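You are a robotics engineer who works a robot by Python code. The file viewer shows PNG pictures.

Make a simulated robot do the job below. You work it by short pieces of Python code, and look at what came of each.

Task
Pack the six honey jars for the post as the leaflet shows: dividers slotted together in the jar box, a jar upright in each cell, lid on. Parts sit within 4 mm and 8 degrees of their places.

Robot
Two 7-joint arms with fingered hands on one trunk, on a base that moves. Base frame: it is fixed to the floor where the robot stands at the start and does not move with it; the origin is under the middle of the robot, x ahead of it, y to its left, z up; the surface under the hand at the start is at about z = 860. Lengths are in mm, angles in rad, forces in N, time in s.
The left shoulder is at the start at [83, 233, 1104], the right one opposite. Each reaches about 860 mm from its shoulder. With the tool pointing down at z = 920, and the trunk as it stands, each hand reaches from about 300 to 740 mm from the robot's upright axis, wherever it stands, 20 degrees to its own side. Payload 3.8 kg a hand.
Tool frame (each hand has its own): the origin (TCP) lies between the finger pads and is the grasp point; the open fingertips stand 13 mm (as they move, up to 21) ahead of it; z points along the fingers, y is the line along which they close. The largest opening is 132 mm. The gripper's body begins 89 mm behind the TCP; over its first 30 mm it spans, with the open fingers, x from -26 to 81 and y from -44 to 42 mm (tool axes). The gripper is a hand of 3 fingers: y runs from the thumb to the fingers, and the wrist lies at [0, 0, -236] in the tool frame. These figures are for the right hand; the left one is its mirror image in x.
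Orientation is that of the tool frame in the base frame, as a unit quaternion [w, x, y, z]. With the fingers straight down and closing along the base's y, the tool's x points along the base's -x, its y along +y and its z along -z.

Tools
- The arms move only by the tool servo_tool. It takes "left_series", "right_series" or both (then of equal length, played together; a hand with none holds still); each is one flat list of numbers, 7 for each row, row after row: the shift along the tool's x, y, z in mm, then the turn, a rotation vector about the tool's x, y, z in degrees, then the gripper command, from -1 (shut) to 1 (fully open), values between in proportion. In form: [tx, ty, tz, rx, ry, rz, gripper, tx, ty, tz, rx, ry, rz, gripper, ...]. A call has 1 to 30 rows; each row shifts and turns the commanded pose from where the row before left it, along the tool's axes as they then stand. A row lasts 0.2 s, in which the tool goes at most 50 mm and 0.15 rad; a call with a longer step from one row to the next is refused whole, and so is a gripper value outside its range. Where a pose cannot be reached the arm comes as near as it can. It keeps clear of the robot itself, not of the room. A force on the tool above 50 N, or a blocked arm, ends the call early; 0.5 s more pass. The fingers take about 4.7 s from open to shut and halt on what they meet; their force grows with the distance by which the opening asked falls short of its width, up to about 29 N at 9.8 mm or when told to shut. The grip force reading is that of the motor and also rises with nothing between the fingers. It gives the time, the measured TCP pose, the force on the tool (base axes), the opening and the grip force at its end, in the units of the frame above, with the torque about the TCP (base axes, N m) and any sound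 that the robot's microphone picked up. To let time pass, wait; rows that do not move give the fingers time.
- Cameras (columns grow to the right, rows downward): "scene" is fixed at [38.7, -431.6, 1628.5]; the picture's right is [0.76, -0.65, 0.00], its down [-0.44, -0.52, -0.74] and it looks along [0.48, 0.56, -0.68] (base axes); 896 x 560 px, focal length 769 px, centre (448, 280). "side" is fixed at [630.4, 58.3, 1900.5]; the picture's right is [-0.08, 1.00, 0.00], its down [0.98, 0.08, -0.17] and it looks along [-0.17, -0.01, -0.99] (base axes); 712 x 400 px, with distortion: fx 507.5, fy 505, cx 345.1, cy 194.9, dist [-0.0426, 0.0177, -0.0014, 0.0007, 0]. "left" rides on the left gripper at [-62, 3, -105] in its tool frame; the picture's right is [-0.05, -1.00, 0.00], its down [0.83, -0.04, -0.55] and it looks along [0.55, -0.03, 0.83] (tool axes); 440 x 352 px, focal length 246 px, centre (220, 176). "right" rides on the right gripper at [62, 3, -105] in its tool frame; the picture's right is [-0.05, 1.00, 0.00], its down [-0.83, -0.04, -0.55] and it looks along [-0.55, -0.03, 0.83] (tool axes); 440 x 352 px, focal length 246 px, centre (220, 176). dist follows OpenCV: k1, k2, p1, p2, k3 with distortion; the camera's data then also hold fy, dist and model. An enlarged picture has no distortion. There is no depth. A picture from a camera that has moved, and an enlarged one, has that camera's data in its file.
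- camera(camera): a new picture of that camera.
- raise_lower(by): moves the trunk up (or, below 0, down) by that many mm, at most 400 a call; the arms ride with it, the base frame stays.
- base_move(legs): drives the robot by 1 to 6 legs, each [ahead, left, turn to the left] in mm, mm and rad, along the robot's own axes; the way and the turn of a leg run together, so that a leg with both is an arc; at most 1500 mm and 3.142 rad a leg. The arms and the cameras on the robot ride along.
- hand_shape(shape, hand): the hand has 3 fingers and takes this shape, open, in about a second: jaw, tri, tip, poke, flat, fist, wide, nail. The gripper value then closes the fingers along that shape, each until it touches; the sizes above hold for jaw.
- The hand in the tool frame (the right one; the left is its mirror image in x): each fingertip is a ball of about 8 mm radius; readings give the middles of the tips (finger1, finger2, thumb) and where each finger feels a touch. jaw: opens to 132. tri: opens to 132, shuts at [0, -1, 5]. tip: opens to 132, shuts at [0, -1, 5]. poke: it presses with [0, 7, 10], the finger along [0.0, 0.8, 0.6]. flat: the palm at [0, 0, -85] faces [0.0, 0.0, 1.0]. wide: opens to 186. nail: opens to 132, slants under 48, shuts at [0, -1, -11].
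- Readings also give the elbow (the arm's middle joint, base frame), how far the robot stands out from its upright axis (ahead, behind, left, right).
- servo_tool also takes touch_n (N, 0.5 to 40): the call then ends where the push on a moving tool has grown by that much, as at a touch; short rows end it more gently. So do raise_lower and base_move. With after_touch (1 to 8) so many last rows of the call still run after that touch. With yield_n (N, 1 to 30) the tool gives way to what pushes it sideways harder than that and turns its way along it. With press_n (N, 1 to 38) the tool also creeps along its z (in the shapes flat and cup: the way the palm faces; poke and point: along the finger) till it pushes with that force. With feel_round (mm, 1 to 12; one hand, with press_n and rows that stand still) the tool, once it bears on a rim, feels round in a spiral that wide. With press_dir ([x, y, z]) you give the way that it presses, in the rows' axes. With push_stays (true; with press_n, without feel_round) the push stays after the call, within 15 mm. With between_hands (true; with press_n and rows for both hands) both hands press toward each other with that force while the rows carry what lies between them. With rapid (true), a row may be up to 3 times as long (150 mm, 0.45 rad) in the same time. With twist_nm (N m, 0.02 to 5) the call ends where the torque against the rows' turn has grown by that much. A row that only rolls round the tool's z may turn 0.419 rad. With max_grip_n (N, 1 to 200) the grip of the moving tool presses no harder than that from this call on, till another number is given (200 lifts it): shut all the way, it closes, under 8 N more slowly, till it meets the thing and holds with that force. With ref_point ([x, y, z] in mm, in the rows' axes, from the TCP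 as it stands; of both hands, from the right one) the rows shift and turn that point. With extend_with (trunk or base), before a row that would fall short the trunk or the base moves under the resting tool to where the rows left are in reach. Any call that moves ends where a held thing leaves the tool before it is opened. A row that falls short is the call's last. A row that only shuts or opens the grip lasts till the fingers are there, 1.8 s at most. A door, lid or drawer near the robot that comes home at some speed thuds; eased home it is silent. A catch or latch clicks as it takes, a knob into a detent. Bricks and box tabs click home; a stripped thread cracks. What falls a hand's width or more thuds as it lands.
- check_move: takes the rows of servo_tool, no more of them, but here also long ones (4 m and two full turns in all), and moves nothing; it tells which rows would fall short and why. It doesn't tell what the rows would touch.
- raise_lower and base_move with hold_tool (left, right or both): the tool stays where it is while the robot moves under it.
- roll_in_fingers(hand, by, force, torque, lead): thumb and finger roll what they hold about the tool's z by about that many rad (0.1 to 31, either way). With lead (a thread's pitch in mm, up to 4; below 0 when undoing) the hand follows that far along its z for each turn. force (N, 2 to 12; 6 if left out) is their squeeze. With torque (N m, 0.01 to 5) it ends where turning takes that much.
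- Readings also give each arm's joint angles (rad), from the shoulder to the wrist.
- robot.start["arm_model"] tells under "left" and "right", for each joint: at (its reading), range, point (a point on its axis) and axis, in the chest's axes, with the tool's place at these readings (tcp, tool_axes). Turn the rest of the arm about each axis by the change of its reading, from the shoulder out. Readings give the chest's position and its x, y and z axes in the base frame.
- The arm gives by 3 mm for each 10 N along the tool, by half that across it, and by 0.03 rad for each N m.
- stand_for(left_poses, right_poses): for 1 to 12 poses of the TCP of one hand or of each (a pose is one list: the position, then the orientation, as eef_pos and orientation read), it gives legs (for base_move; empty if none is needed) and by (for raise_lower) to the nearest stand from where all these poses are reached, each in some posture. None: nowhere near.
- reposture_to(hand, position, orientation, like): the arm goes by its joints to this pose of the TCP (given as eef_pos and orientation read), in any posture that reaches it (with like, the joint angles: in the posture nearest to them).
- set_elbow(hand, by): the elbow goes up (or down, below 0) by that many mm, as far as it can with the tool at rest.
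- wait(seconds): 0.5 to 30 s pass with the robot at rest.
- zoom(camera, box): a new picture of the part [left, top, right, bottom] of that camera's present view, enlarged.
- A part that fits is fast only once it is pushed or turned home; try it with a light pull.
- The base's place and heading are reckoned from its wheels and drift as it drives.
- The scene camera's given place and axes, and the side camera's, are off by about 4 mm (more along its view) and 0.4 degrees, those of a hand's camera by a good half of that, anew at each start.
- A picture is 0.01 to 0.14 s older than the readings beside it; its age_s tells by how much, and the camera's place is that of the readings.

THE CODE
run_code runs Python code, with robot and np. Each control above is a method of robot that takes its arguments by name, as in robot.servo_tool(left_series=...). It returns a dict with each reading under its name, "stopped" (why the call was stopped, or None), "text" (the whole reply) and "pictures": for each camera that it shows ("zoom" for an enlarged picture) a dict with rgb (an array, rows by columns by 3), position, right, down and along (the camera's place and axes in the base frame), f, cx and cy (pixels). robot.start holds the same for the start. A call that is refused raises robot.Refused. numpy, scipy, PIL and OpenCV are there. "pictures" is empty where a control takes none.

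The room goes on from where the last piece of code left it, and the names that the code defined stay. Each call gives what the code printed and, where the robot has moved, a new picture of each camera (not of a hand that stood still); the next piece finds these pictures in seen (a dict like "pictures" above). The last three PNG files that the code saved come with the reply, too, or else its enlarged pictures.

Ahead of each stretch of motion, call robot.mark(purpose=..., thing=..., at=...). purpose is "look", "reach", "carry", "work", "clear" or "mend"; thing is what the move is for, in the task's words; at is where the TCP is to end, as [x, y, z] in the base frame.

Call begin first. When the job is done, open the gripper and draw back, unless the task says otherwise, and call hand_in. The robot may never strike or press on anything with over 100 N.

Request:
begin()

```text
The code runs in /workdir/runs/start0.
time: 0.0
left_eef_pos: [394.1, 193.2, 1083.1]
left_orientation: [-0.001, 0.0, 1.0, -0.001]
left_force: [0.3, 0.0, 0.8]
left_torque: [0.02, 0.0, 0.01]
left_grip_width: 131.8
left_gripper_force: 0.1
left_shape: jaw
left_fingertips: [[-11.7, 73.8, 4.8], [12.2, 73.8, 5.4], [-0.2, -74.7, 4.1]]
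left_joint angles: [2.189, 1.354, -1.056, 2.016, -1.04, 1.868, -0.291]
left_elbow: [292.1, 453.3, 1218.3]
right_eef_pos: [404.7, -170.3, 1204.3]
right_orientation: [-0.001, 0.0, 1.0, 0.001]
right_force: [-0.1, -0.4, 0.1]
right_torque: [-0.03, -0.02, -0.03]
right_grip_width: 131.8
right_gripper_force: 0.1
right_shape: jaw
right_fingertips: [[11.8, 74.2, 5.1], [-11.8, 73.5, 4.2], [0.1, -75.0, 3.5]]
right_joint angles: [2.604, 1.216, -1.3, 1.637, -0.897, 2.011, 2.742]
right_elbow: [285.7, -405.0, 1300.2]
trunk travel left (down, up): [-391.0, 90.0]
robot x, y, heading: [-1.8, 2.0, 0.0]
stands out: [482.0, 280.0, 521.0, 471.0]
chest position: [36.5, -0.5, 1091.3]
chest axes: [[0.9069, 0.0, -0.4213], [0.0, 1.0, 0.0], [0.4213, 0.0, 0.9069]]
at 0 s; pictures: scene, right, left, side
```

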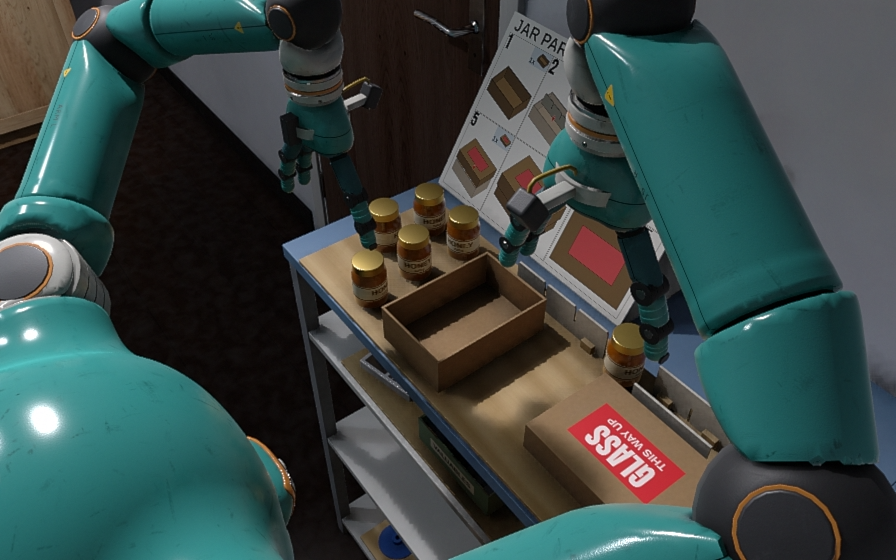

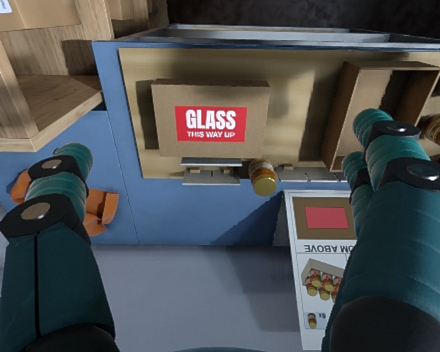

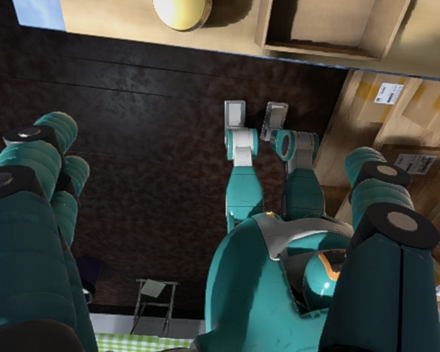

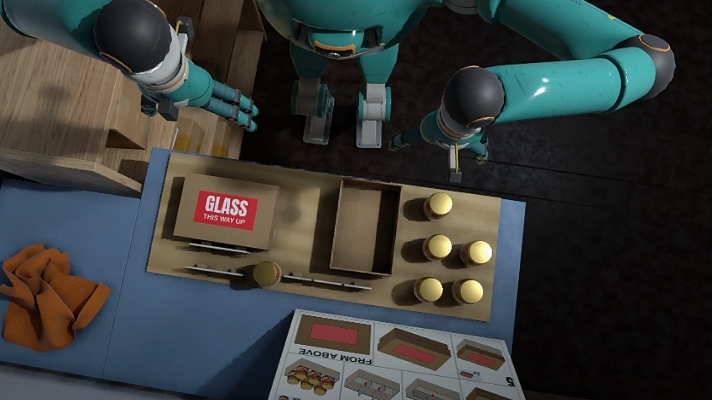

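```python
import json
from PIL import Image
print({k:(v if k not in('pictures','text') else '') for k,v in robot.start.items()})
for k,p in robot.start['pictures'].items():
    print(k,{a:b for a,b in p.items() if a!='rgb'})
z=robot.zoom(camera='scene',box=[430,0,700,330])
z=robot.zoom(camera='side',box=[260,290,530,400])
z=robot.zoom(camera='right',box=[260,180,400,352])
```

```text
{'stopped': None, 'text': '', 'time': 0.0, 'left_eef_pos': [394.1, 193.2, 1083.1], 'left_orientation': [-0.001, 0.0, 1.0, -0.001], 'left_force': [0.3, 0.0, 0.8], 'left_torque': [0.02, 0.0, 0.01], 'left_grip_width': 131.8, 'left_gripper_force': 0.1, 'left_shape': 'jaw', 'left_fingertips': [[-11.7, 73.8, 4.8], [12.2, 73.8, 5.4], [-0.2, -74.7, 4.1]], 'left_joint angles': [2.189, 1.354, -1.056, 2.016, -1.04, 1.868, -0.291], 'left_elbow': [292.1, 453.3, 1218.3], 'right_eef_pos': [404.7, -170.3, 1204.3], 'right_orientation': [-0.001, 0.0, 1.0, 0.001], 'right_force': [-0.1, -0.4, 0.1], 'right_torque': [-0.03, -0.02, -0.03], 'right_grip_width': 131.8, 'right_gripper_force': 0.1, 'right_shape': 'jaw', 'right_fingertips': [[11.8, 74.2, 5.1], [-11.8, 73.5, 4.2], [0.1, -75.0, 3.5]], 'right_joint angles': [2.604, 1.216, -1.3, 1.637, -0.897, 2.011, 2.742], 'right_elbow': [285.7, -405.0, 1300.2], 'trunk travel left (down, up)': [-391.0, 90.0], 'robot x, y, heading': [-1.8, 2.0, 0.0], 'stands out': [482.0, 280.0, 521.0, 471.0], 'chest position': [36.5, -0.5, 1091.3], 'chest axes': [[0.9069, 0.0, -0.4213], [0.0, 1.0, 0.0], [0.4213, 0.0, 0.9069]], 'pictures': '', 'arm_model': {'left': {'at': [2.18829, 1.3549, -1.0554, 2.01568, -1.03987, 1.86768, -0.29095], 'range': [[-1.15192, 2.96706], [-0.40143, 2.56563], [-2.56563, 2.56563], [0.03491, 2.51327], [-2.86234, 2.86234], [-2.00713, 2.00713], [-3.00197, 3.00197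]], 'point': [[20.0, 173.9, 0.0], [36.6, 233.4, 30.8], [75.5, 305.6, 82.0], [176.1, 454.6, 221.6], [203.1, 379.0, 280.7], [228.7, 193.7, 358.0], [251.9, 193.7, 308.1]], 'axis': [[0.0, -0.9553, -0.2955], [-0.579, -0.2409, 0.7789], [-0.4022, -0.7466, -0.53], [0.8533, -0.096, -0.5125], [-0.1263, 0.9156, -0.3818], [0.8682, 0.2882, 0.4038], [-0.4218, 0.0004, 0.9067]], 'slides': [False, False, False, False, False, False, False], 'tcp': [328.4, 193.6, 143.7], 'tool_axes': [[-0.9067, -0.0014, -0.4218], [-0.0011, 1.0, -0.0009], [0.4218, -0.0004, -0.9067]]}, 'right': {'at': [2.60421, 1.21684, -1.29992, 1.63764, -0.89675, 2.00992, 2.74226], 'range': [[-1.15192, 2.96706], [-0.40143, 2.56563], [-2.56563, 2.56563], [0.03491, 2.51327], [-2.86234, 2.86234], [-2.00713, 2.00713], [-3.00197, 3.00197]], 'point': [[20.0, -173.9, 0.0], [30.4, -231.7, 36.2], [60.6, -290.1, 107.2], [135.6, -402.9, 290.1], [158.5, -339.8, 363.9], [186.9, -171.2, 472.1], [210.1, -171.1, 422.2]], 'axis': [[0.0, -0.9553, 0.2955], [0.8591, -0.1513, -0.489], [0.3114, -0.6037, 0.7338], [-0.9364, -0.0636, 0.345], [0.1405, 0.8332, 0.5349], [-0.8357, 0.3895, -0.3872], [0.4208, 0.0011, -0.9071]], 'slides': [False, False, False, False, False, False, False], 'tcp': [286.4, -170.9, 257.7], 'tool_axes': [[-0.9071, 0.0007, -0.4208], [0.0002, 1.0, 0.0013], [0.4208, 0.0011, -0.9071]]}}}
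scene {'position': array([  38.7, -431.6, 1628.5]), 'right': array([ 0.76  , -0.6499,  0.    ]), 'down': array([-0.4406, -0.5152, -0.7352]), 'along': array([ 0.4778,  0.5587, -0.6779]), 'f': 769.3, 'cx': 448.0, 'cy': 280.0, 'age_s': 0.114}
right {'position': array([ 342.2, -166.4, 1310. ]), 'right': array([5.330e-02, 9.986e-01, 6.000e-04]), 'down': array([ 0.8305, -0.0446,  0.5552]), 'along': array([ 0.5544, -0.0291, -0.8317]), 'f': 246.2, 'cx': 220.0, 'cy': 176.0, 'age_s': 0.052}
left {'position': array([ 457.9,  197.1, 1187.6]), 'right': array([ 5.340e-02, -9.986e-01, -4.000e-04]), 'down': array([-0.8306, -0.0447,  0.5551]), 'along': array([-0.5543, -0.0294, -0.8317]), 'f': 246.2, 'cx': 220.0, 'cy': 176.0, 'age_s': 0.043}
side {'position': array([ 630.4,   58.3, 1900.5]), 'right': array([-0.0812,  0.9967,  0.    ]), 'down': array([ 0.9822,  0.0801, -0.17  ]), 'along': array([-0.1695, -0.0138, -0.9854]), 'f': 507.5, 'cx': 345.1, 'cy': 194.9, 'fy': 505.0, 'dist': array([-0.0426,  0.0177, -0.0014,  0.0007,  0.    ]), 'model': 'radial', 'age_s': 0.108}
at 0 s; pictures: 002_zoom.png, 003_zoom.png, 004_zoom.png
```

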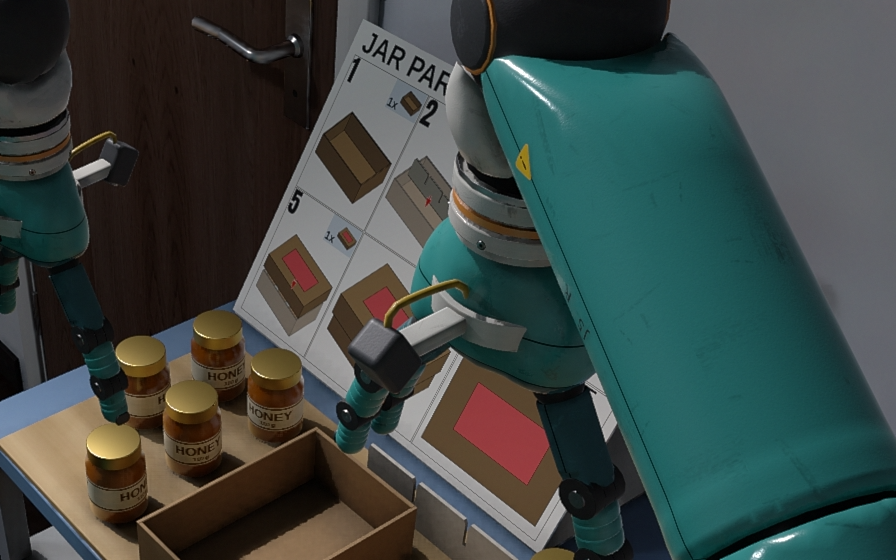

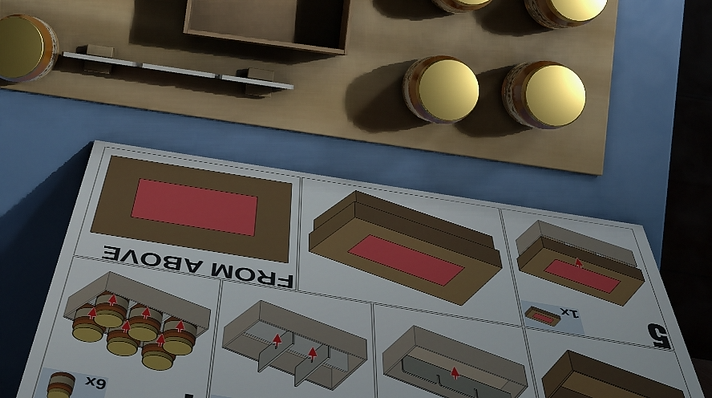

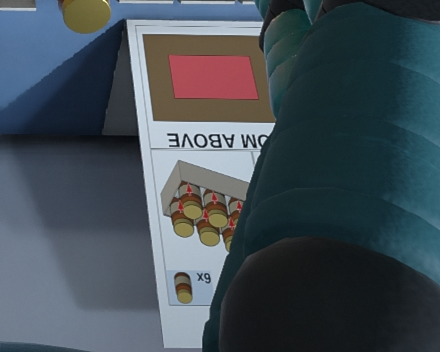

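```python
def save(p,name,rot=0,scale=1):
    im=Image.fromarray(p['rgb'].astype(np.uint8))
    if rot: im=im.rotate(rot,expand=True)
    if scale!=1: im=im.resize((int(im.width*scale),int(im.height*scale)),Image.LANCZOS)
    im.save(name)
def Z(cam,box):
    return robot.zoom(camera=cam,box=list(box))['pictures']['zoom']
a=Z('side',[335,355,415,400]);save(a,'a.png',180,1.5)
b=Z('side',[395,360,475,405-5]);save(b,'b.png',180,1.5)
c=Z('scene',[480,40,600,160]);save(c,'c.png',0,1.3)
print(a['rgb'].shape,b['rgb'].shape,{k:v for k,v in a.items() if k!='rgb'})
```

```text
(398, 712, 3) (398, 712, 3) {'position': array([ 630.4,   58.3, 1900.5]), 'right': array([-0.0812,  0.9967,  0.    ]), 'down': array([ 0.9822,  0.0801, -0.17  ]), 'along': array([-0.1695, -0.0138, -0.9854]), 'f': 4365.7, 'cx': 97.1, 'cy': -1391.6, 'age_s': 0.108}
at 0 s; pictures: a.png, b.png, c.png
```

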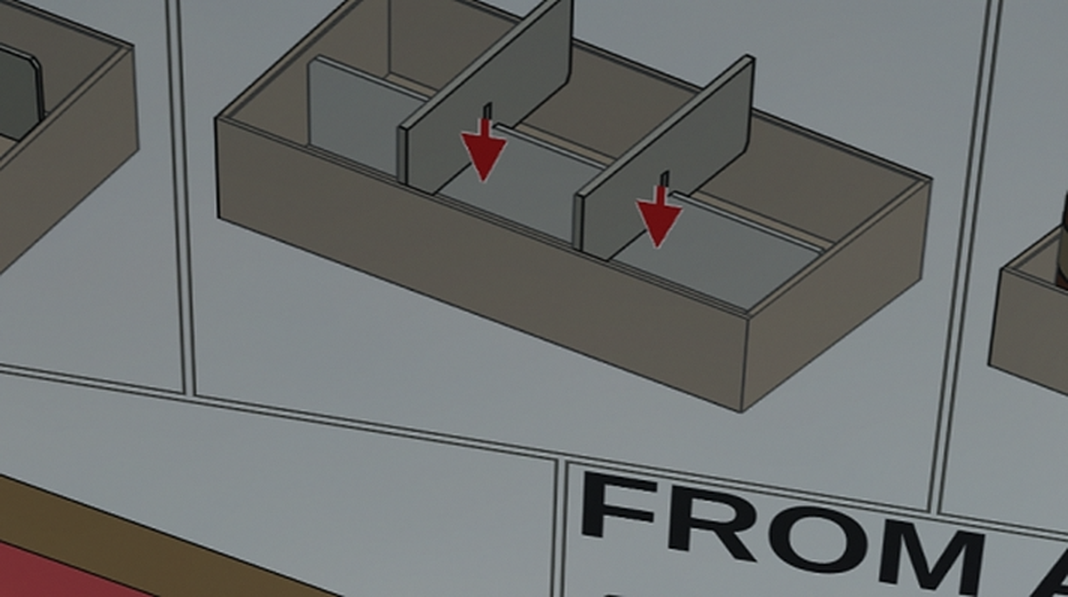

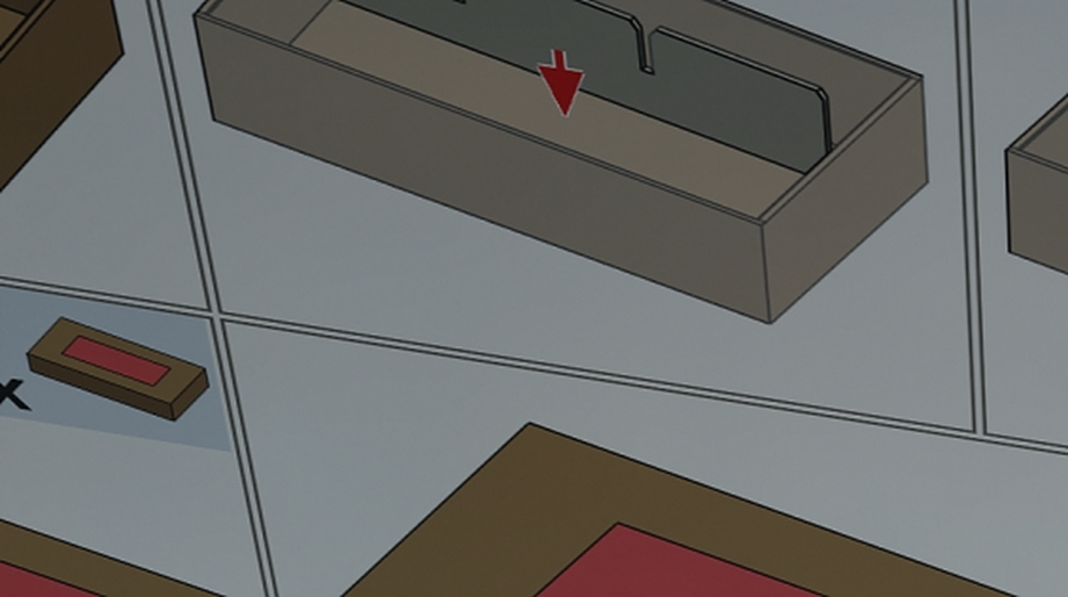

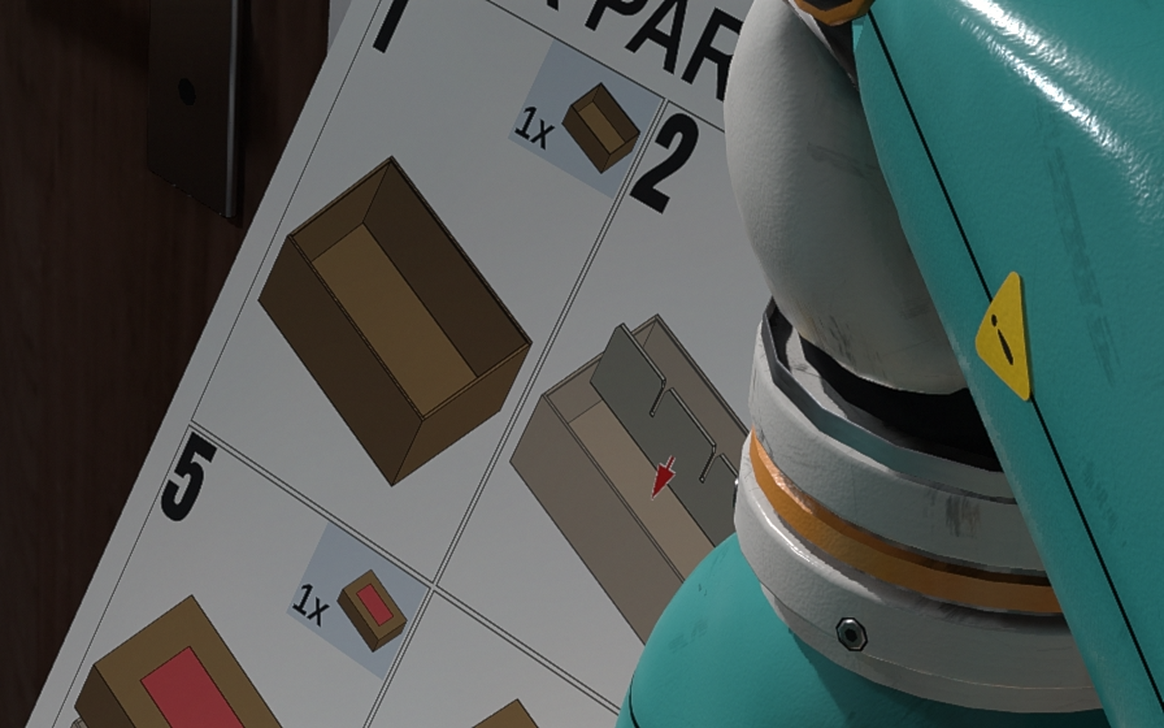

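```python
d1=Z('side',[160,165,300,295]);save(d1,'a.png',0,1.5)
d2=Z('side',[270,165,420,300]);save(d2,'b.png',0,1.5)
d3=Z('scene',[490,240,740,470]);save(d3,'c.png',0,1.5)
```

```text
at 0 s; pictures: a.png, b.png, c.png
```

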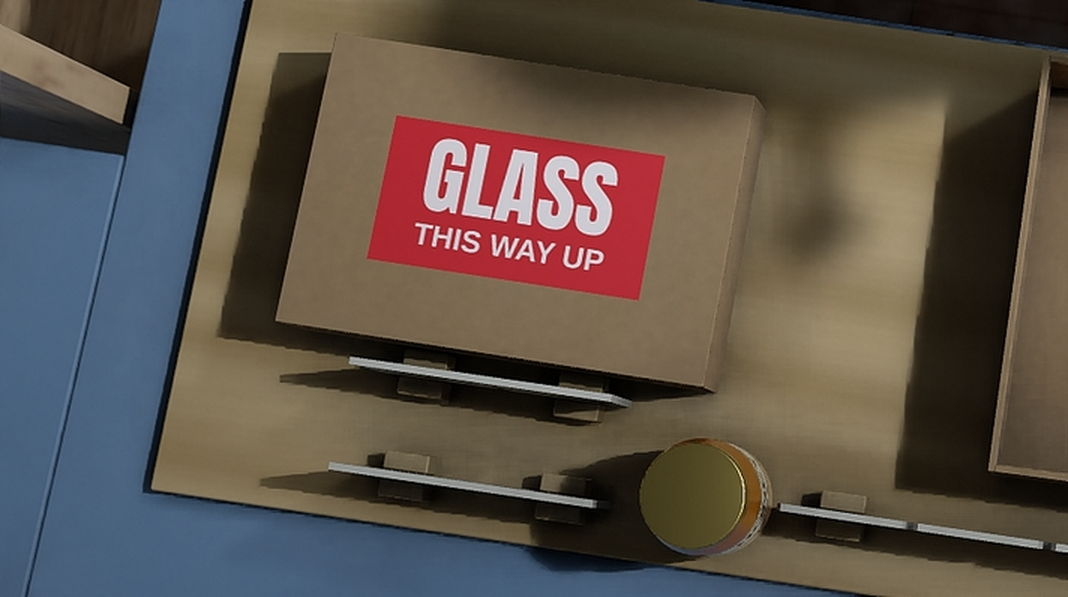

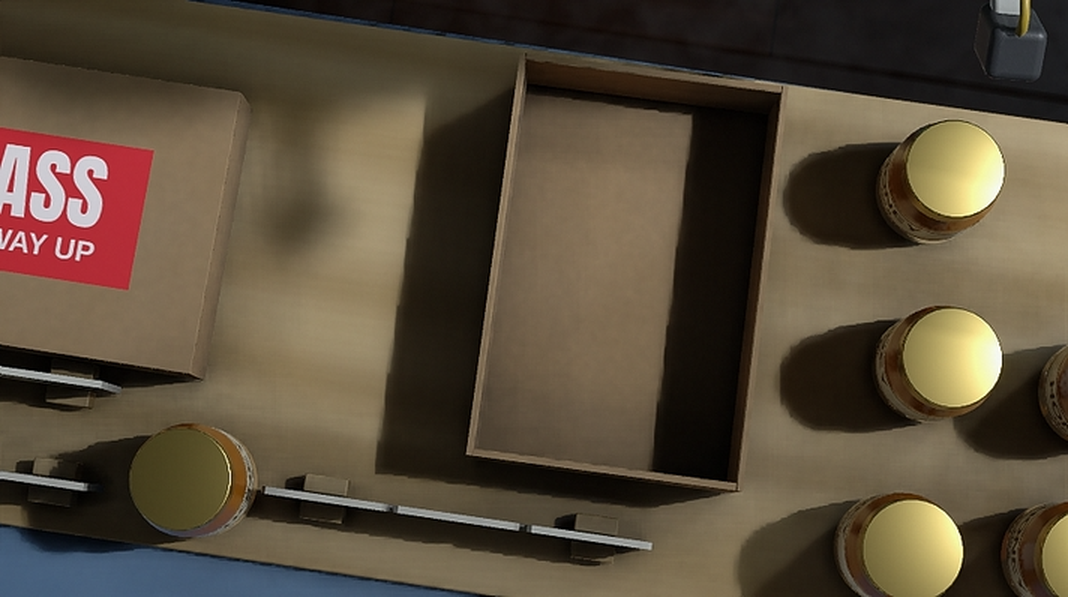

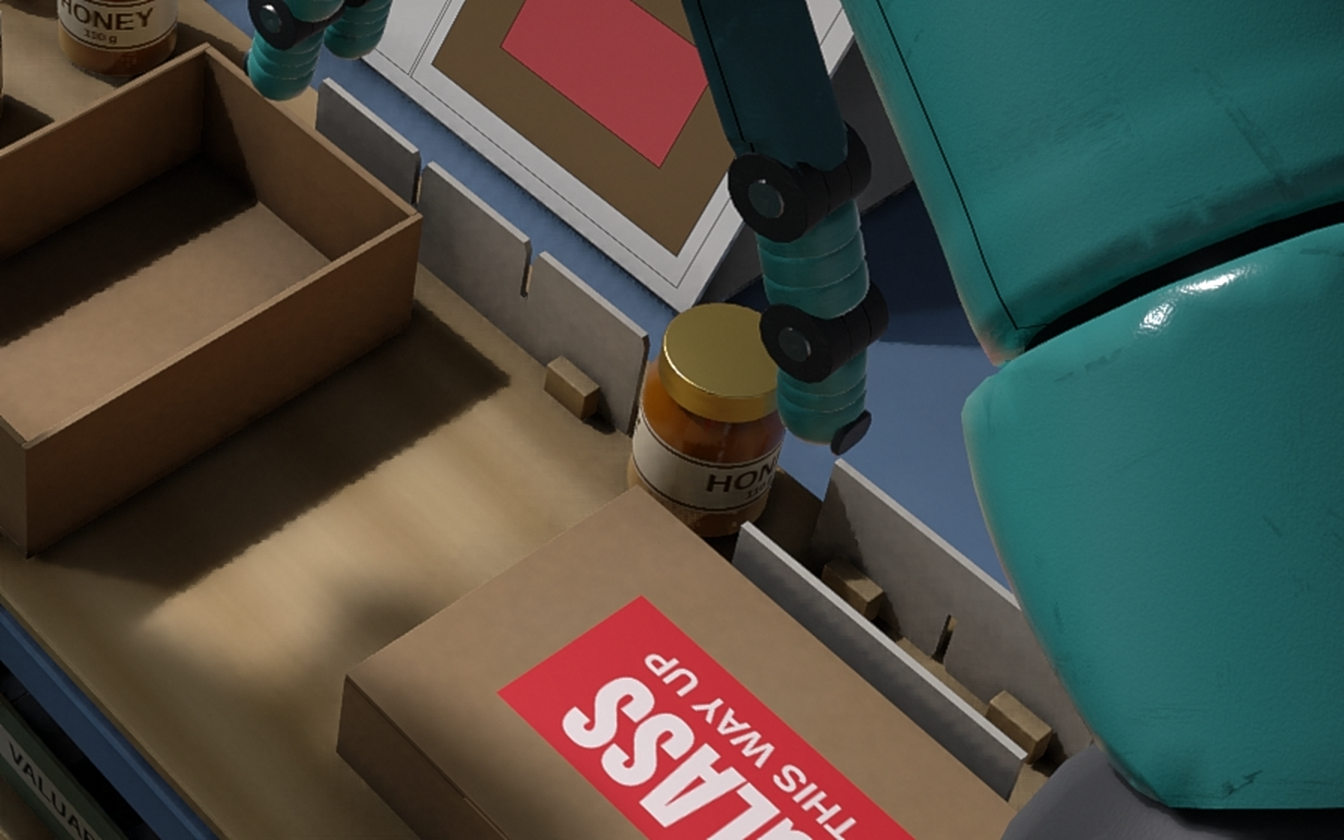

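```python
import cv2
from scipy.spatial.transform import Rotation as Rot
from PIL import ImageDraw
def ray(p,u,v):
    if 'dist' in p:
        K=np.array([[p['f'],0,p['cx']],[0,p.get('fy',p['f']),p['cy']],[0,0,1.]])
        x,y=cv2.undistortPoints(np.array([[[u,v]]],float),K,np.array(p['dist']))[0,0]
    else:
        x=(u-p['cx'])/p['f'];y=(v-p['cy'])/p.get('fy',p['f'])
    d=np.array(p['along'])+x*np.array(p['right'])+y*np.array(p['down'])
    return np.array(p['position'],float),d/np.linalg.norm(d)
def onz(p,u,v,z):
    o,d=ray(p,u,v);return o+d*(z-o[2])/d[2]
def proj(p,X):
    q=np.array(X,float)-p['position']
    x=q@p['right']/(q@p['along']);y=q@p['down']/(q@p['along'])
    if 'dist' in p:
        k1,k2,p1,p2,k3=p['dist'];r2=x*x+y*y;s=1+k1*r2+k2*r2*r2+k3*r2**3
        x,y=x*s+2*p1*x*y+p2*(r2+2*x*x),y*s+p1*(r2+2*y*y)+2*p2*x*y
    return np.stack([p['cx']+p['f']*x,p['cy']+p.get('fy',p['f'])*y],-1)
def tri(*obs):
    A=np.zeros((3,3));b=np.zeros(3);R=[]
    for p,u,v in obs:
        o,d=ray(p,u,v);M=np.eye(3)-np.outer(d,d);A+=M;b+=M@o;R.append((M,o))
    X=np.linalg.solve(A,b)
    return X,[round(float(np.linalg.norm(M@(X-o))),2) for M,o in R]
def grid(p,name,scale=1.5,step=50,gamma=1.0,pts=None,lines=None):
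    rgb=p['rgb'].astype(np.float32)
    if gamma!=1: rgb=255*(rgb/255)**gamma
    im=Image.fromarray(rgb.astype(np.uint8))
    W,H=im.size
    im=im.resize((int(W*scale),int(H*scale)),Image.LANCZOS)
    d=ImageDraw.Draw(im,'RGBA')
    if step:
        for u in range(0,W,step):
            d.line([((u)*scale,0),((u)*scale,H*scale)],fill=(0,255,255,50));d.text((u*scale+2,2),str(u),fill=(255,255,0,255))
        for v in range(0,H,step):
            d.line([(0,(v)*scale),(W*scale,(v)*scale)],fill=(0,255,255,50));d.text((2,v*scale+2),str(v),fill=(255,255,0,255))
    for X in (pts or []):
        u,v=proj(p,X)*scale; d.ellipse([u-2,v-2,u+2,v+2],outline=(255,0,255,255))
    for L in (lines or []):
        uv=proj(p,np.array(L))*scale; d.line([tuple(q) for q in uv],fill=(0,255,0,200))
    im.save(name)
np.set_printoptions(precision=1,suppress=True,linewidth=160)
Bs=Z('side',[320,170,420,285]);grid(Bs,'a.png',1.8,gamma=.7)
Bc=Z('scene',[370,245,560,400]);grid(Bc,'b.png',1.5,gamma=.7)
print(Bs['f'],Bc['f'])
```

```text
1741.8 2779.4
at 0 s; pictures: a.png, b.png
```

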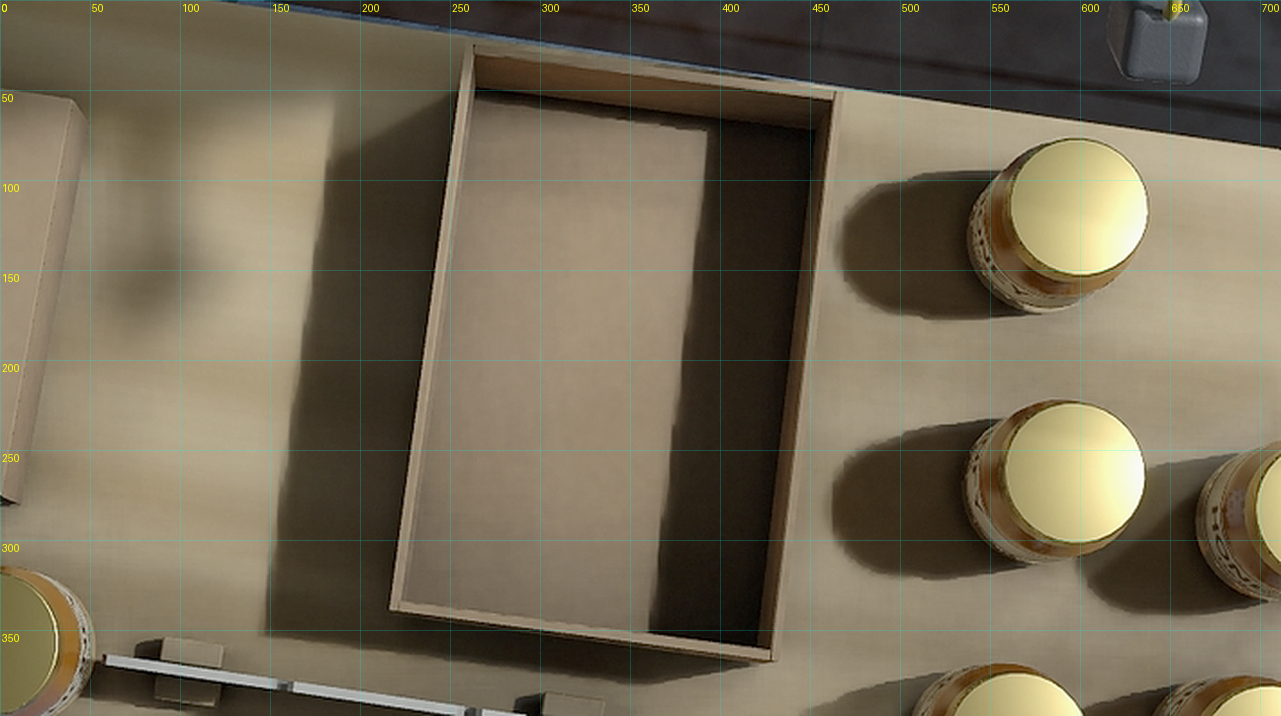

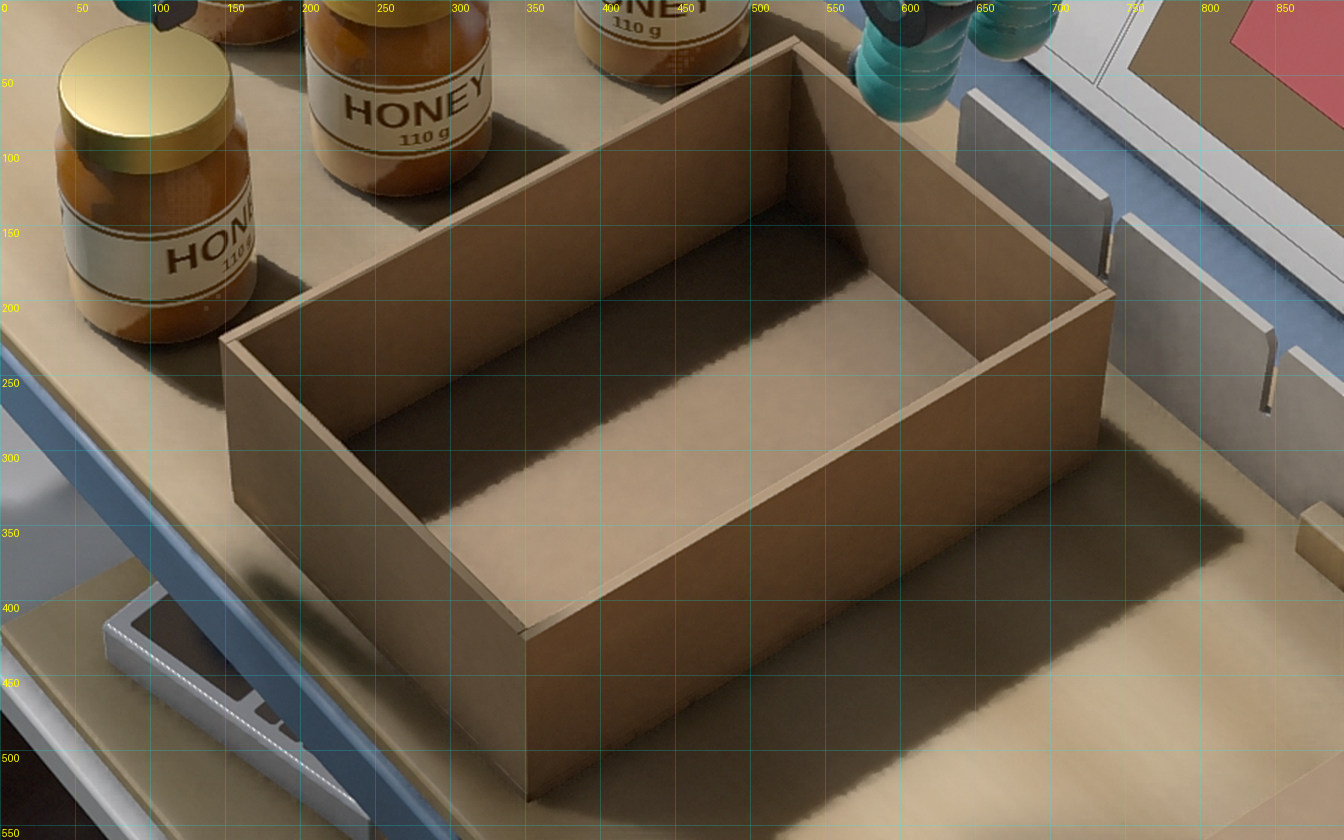

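```python
S=[(465,44),(843,91),(773,661),(389,609)];C=[(525,638),(220,340),(795,36),(1116,294)]
P=[]
for s,c in zip(S,C):
    X,e=tri((Bs,s[0]/1.8,s[1]/1.8),(Bc,c[0]/1.5,c[1]/1.5));print(X,e);P.append(X)
P=np.array(P)
print([np.linalg.norm(P[i]-P[(i+1)%4]) for i in range(4)],P.mean(0))
# bottoms
for X,c in zip([P[0],P[1],P[3]],[(528,802),(234,502),(1097,452)]):
    o,d=ray(Bc,c[0]/1.5,c[1]/1.5); t=((X-o)[:2]@d[:2])/(d[:2]@d[:2]);print(o+t*d)
Ls=Z('side',[275,260,385,310]);grid(Ls,'a.png',1.8,gamma=.7)
Lc=Z('scene',[505,250,645,385]);grid(Lc,'b.png',1.5,gamma=.7)
Lr=Z('right',[170,140,370,210]);grid(Lr,'c.png',3,gamma=.8)
```

```text
[427.2  37.1 932. ] [2.73, 2.73]
[432.5 156.7 931. ] [2.39, 2.39]
[610.6 147.1 933.1] [3.46, 3.46]
[605.   28.6 932.1] [2.73, 2.73]
[np.float64(119.72439521960531), np.float64(178.39433038891585), np.float64(118.62839931592002), np.float64(178.07139383368846)] [518.8  92.4 932. ]
[425.2  38.7 875.9]
[430.7 157.9 875.8]
[603.3  30.7 877.4]
at 0 s; pictures: a.png, b.png, c.png
```

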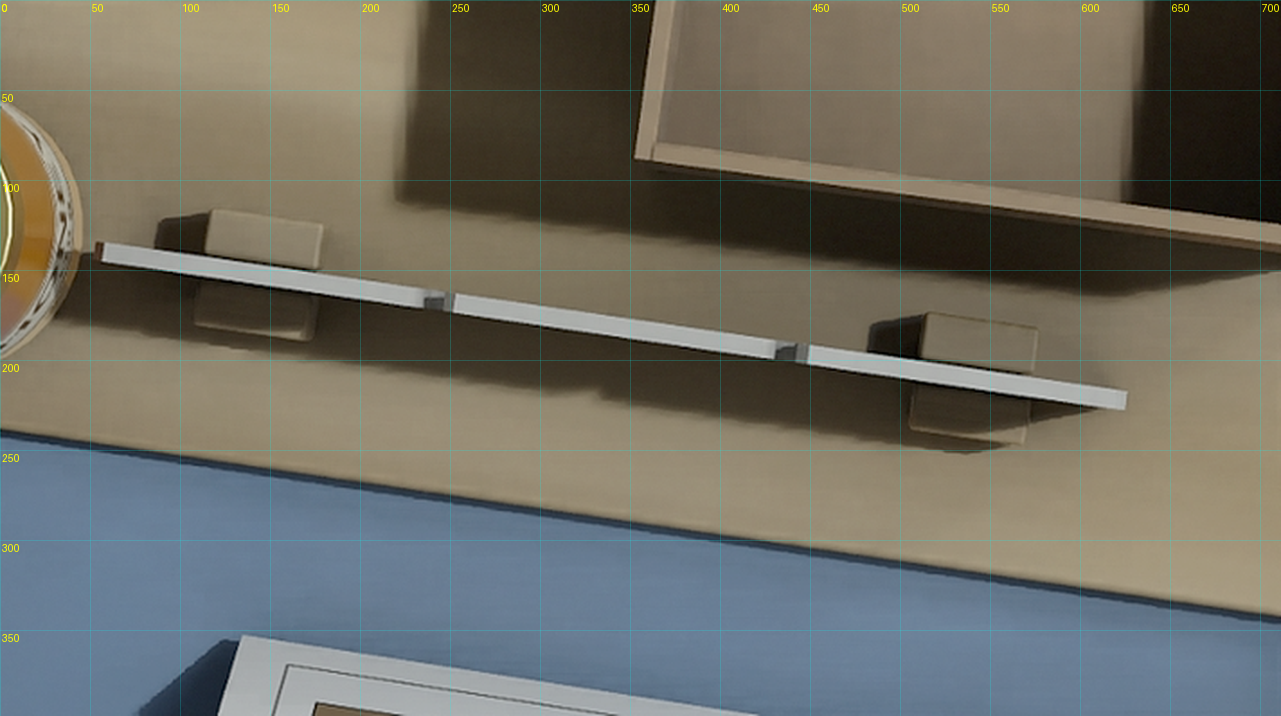

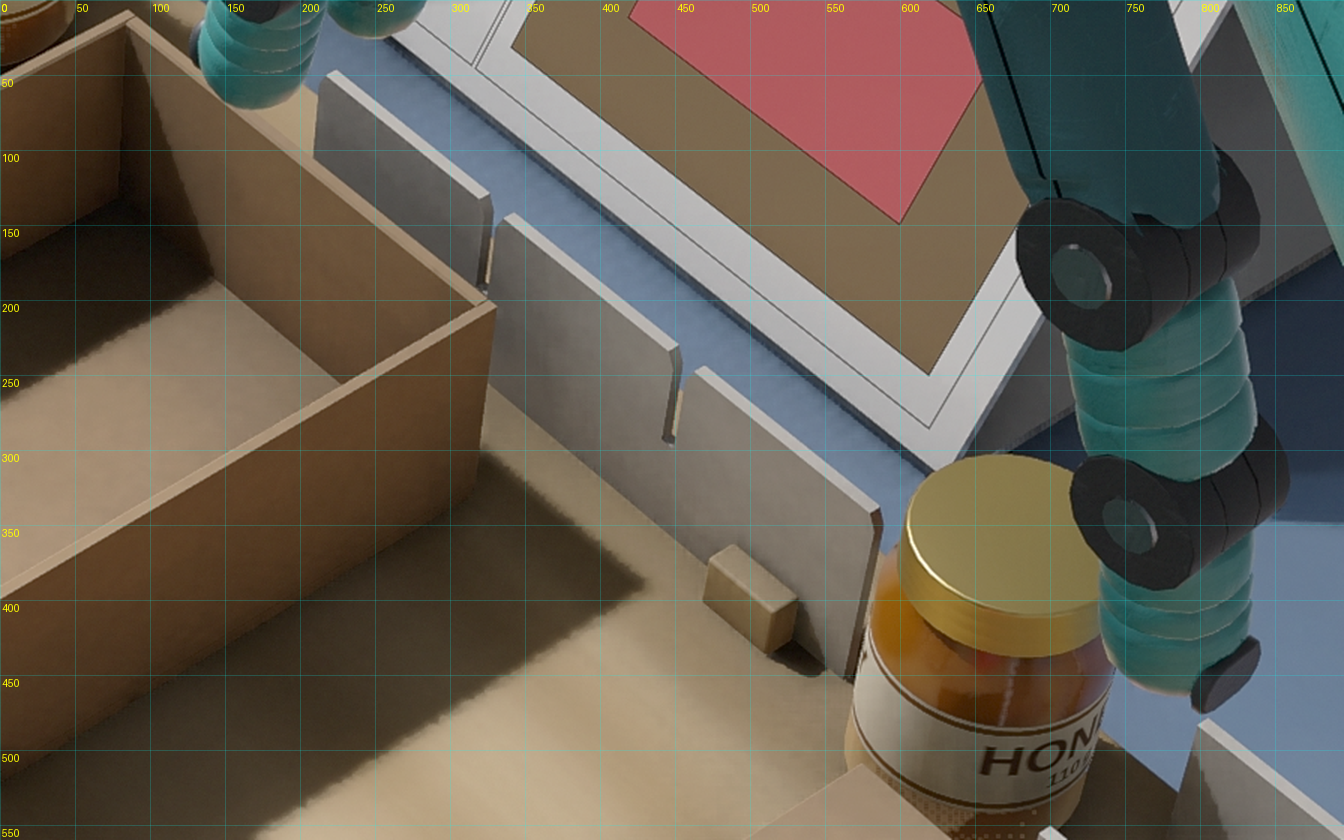

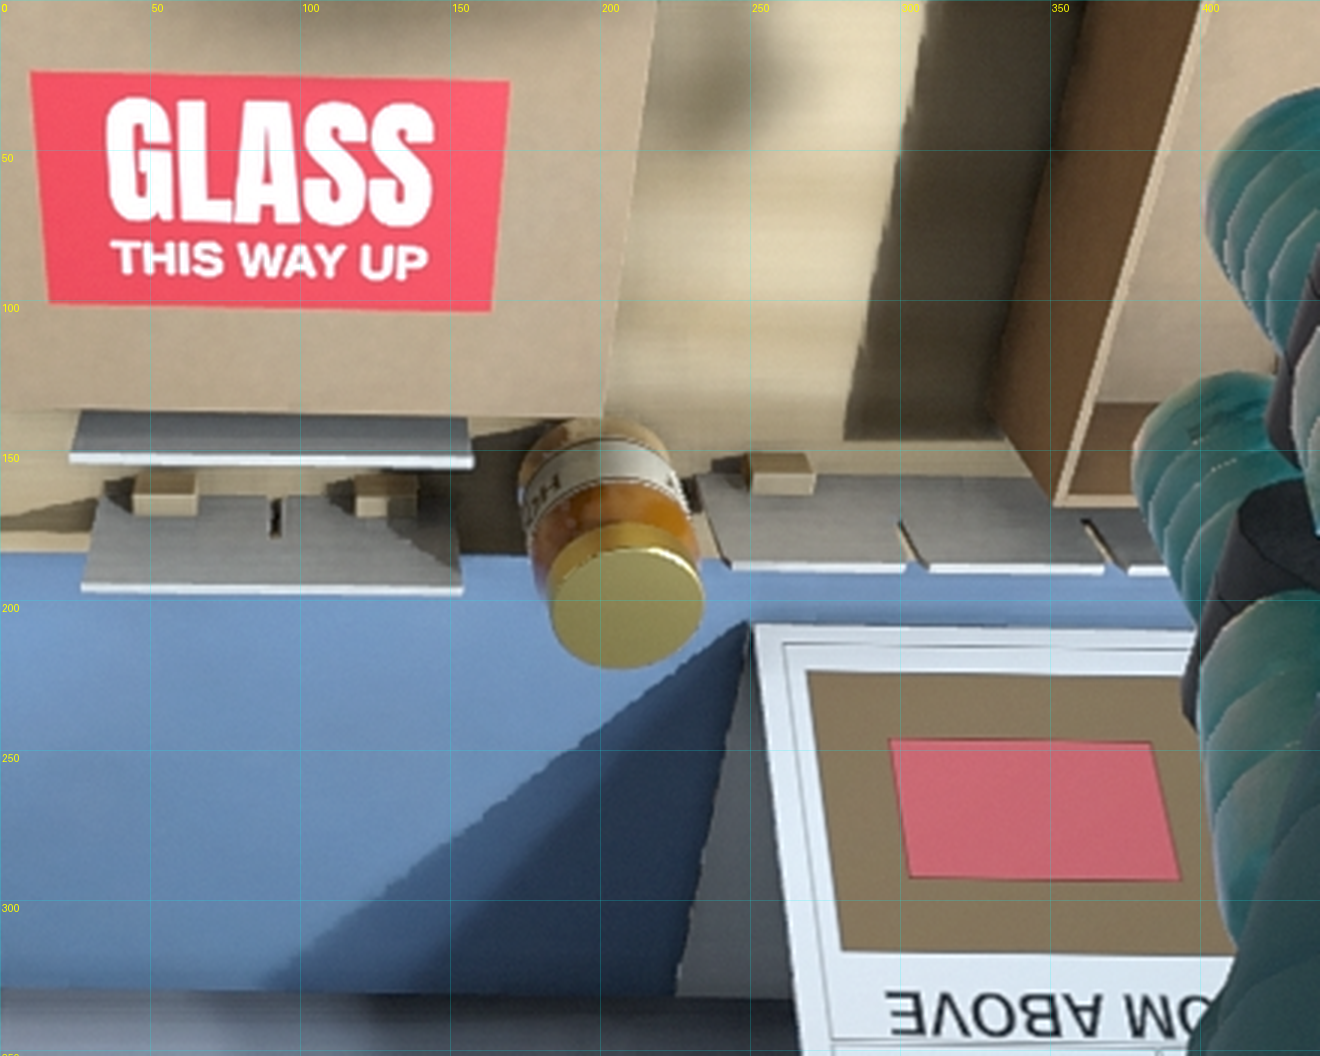

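```python
Ss=Z('side',[175,230,290,290]);grid(Ss,'a.png',1.8,gamma=.7)
Sc=Z('scene',[590,345,740,470]);grid(Sc,'b.png',1.5,gamma=.7)
Sr=Z('right',[145,70,290,200]);grid(Sr,'c.png',3,gamma=.9)
```

```text
at 0 s; pictures: a.png, b.png, c.png
```

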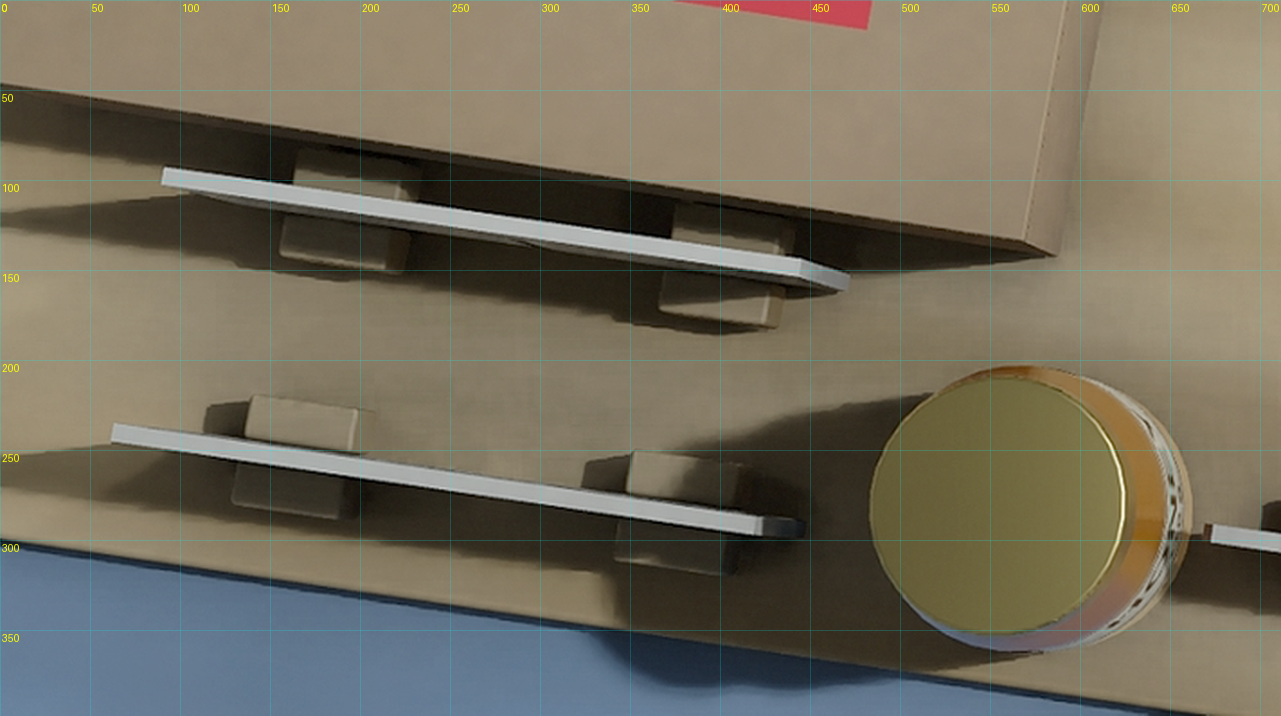

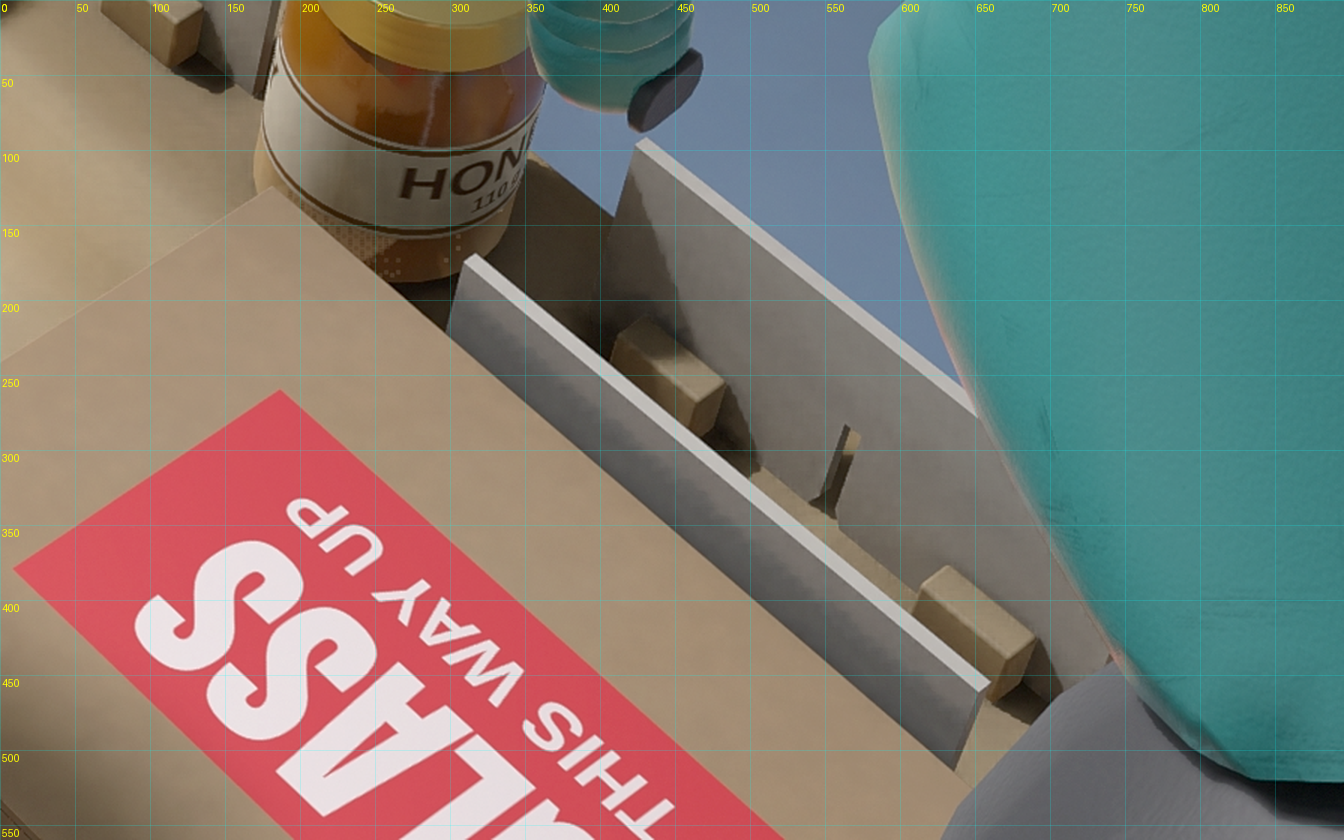

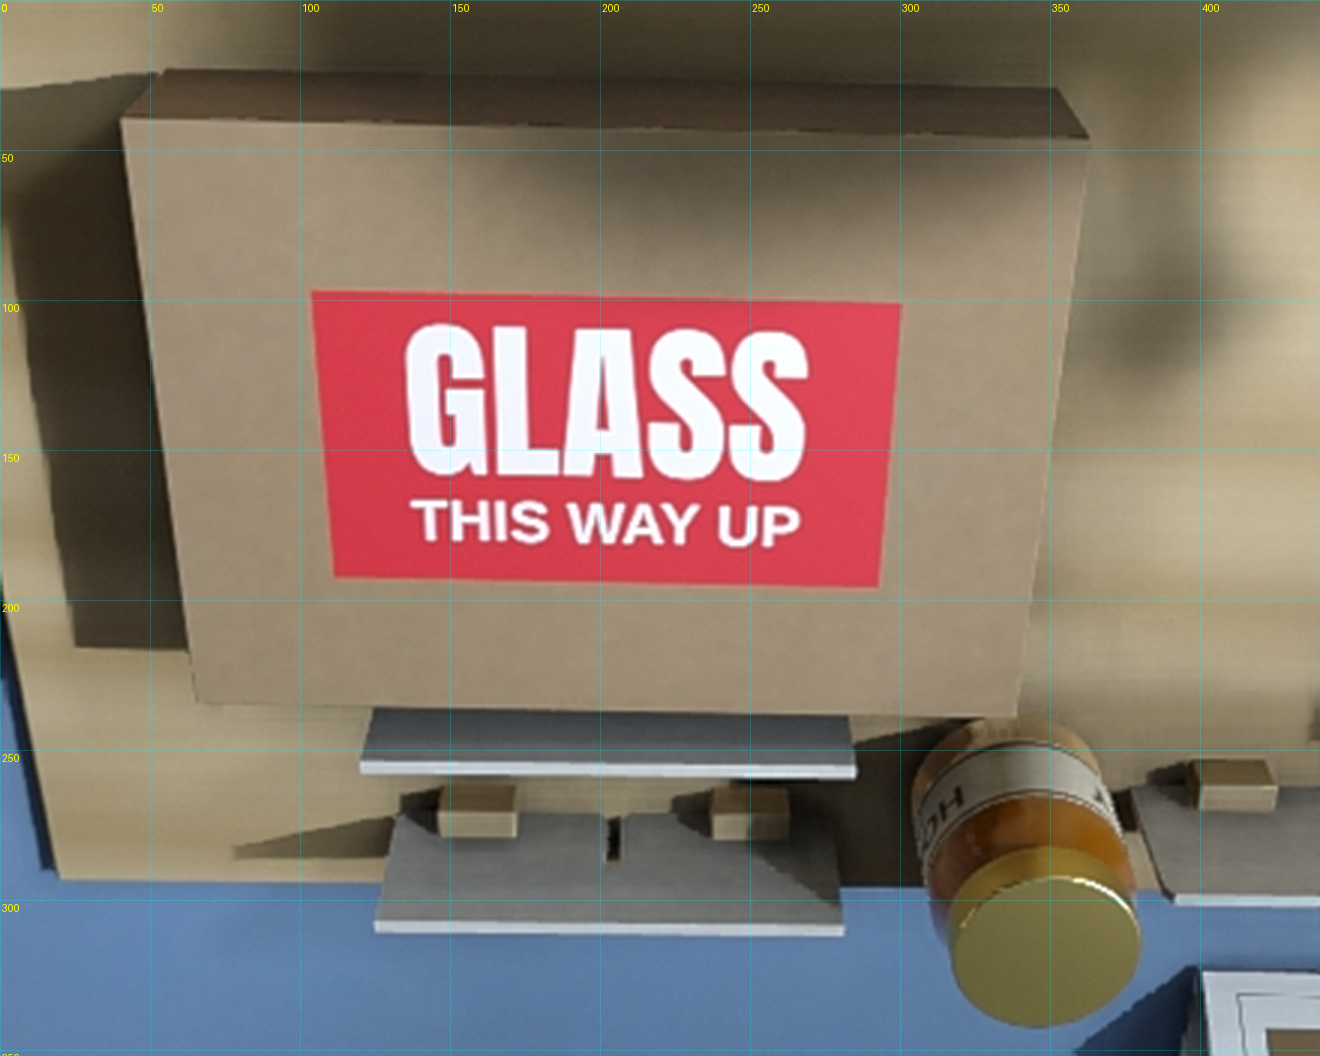

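```python
Ds=Z('side',[165,168,290,255]);grid(Ds,'a.png',1.8,gamma=.7)
Dc=Z('scene',[510,365,720,525]);grid(Dc,'b.png',1.5,gamma=.7)
Br=Z('right',[310,50,440,185]);grid(Br,'c.png',3,gamma=.9)
```

```text
at 0 s; pictures: a.png, b.png, c.png
```

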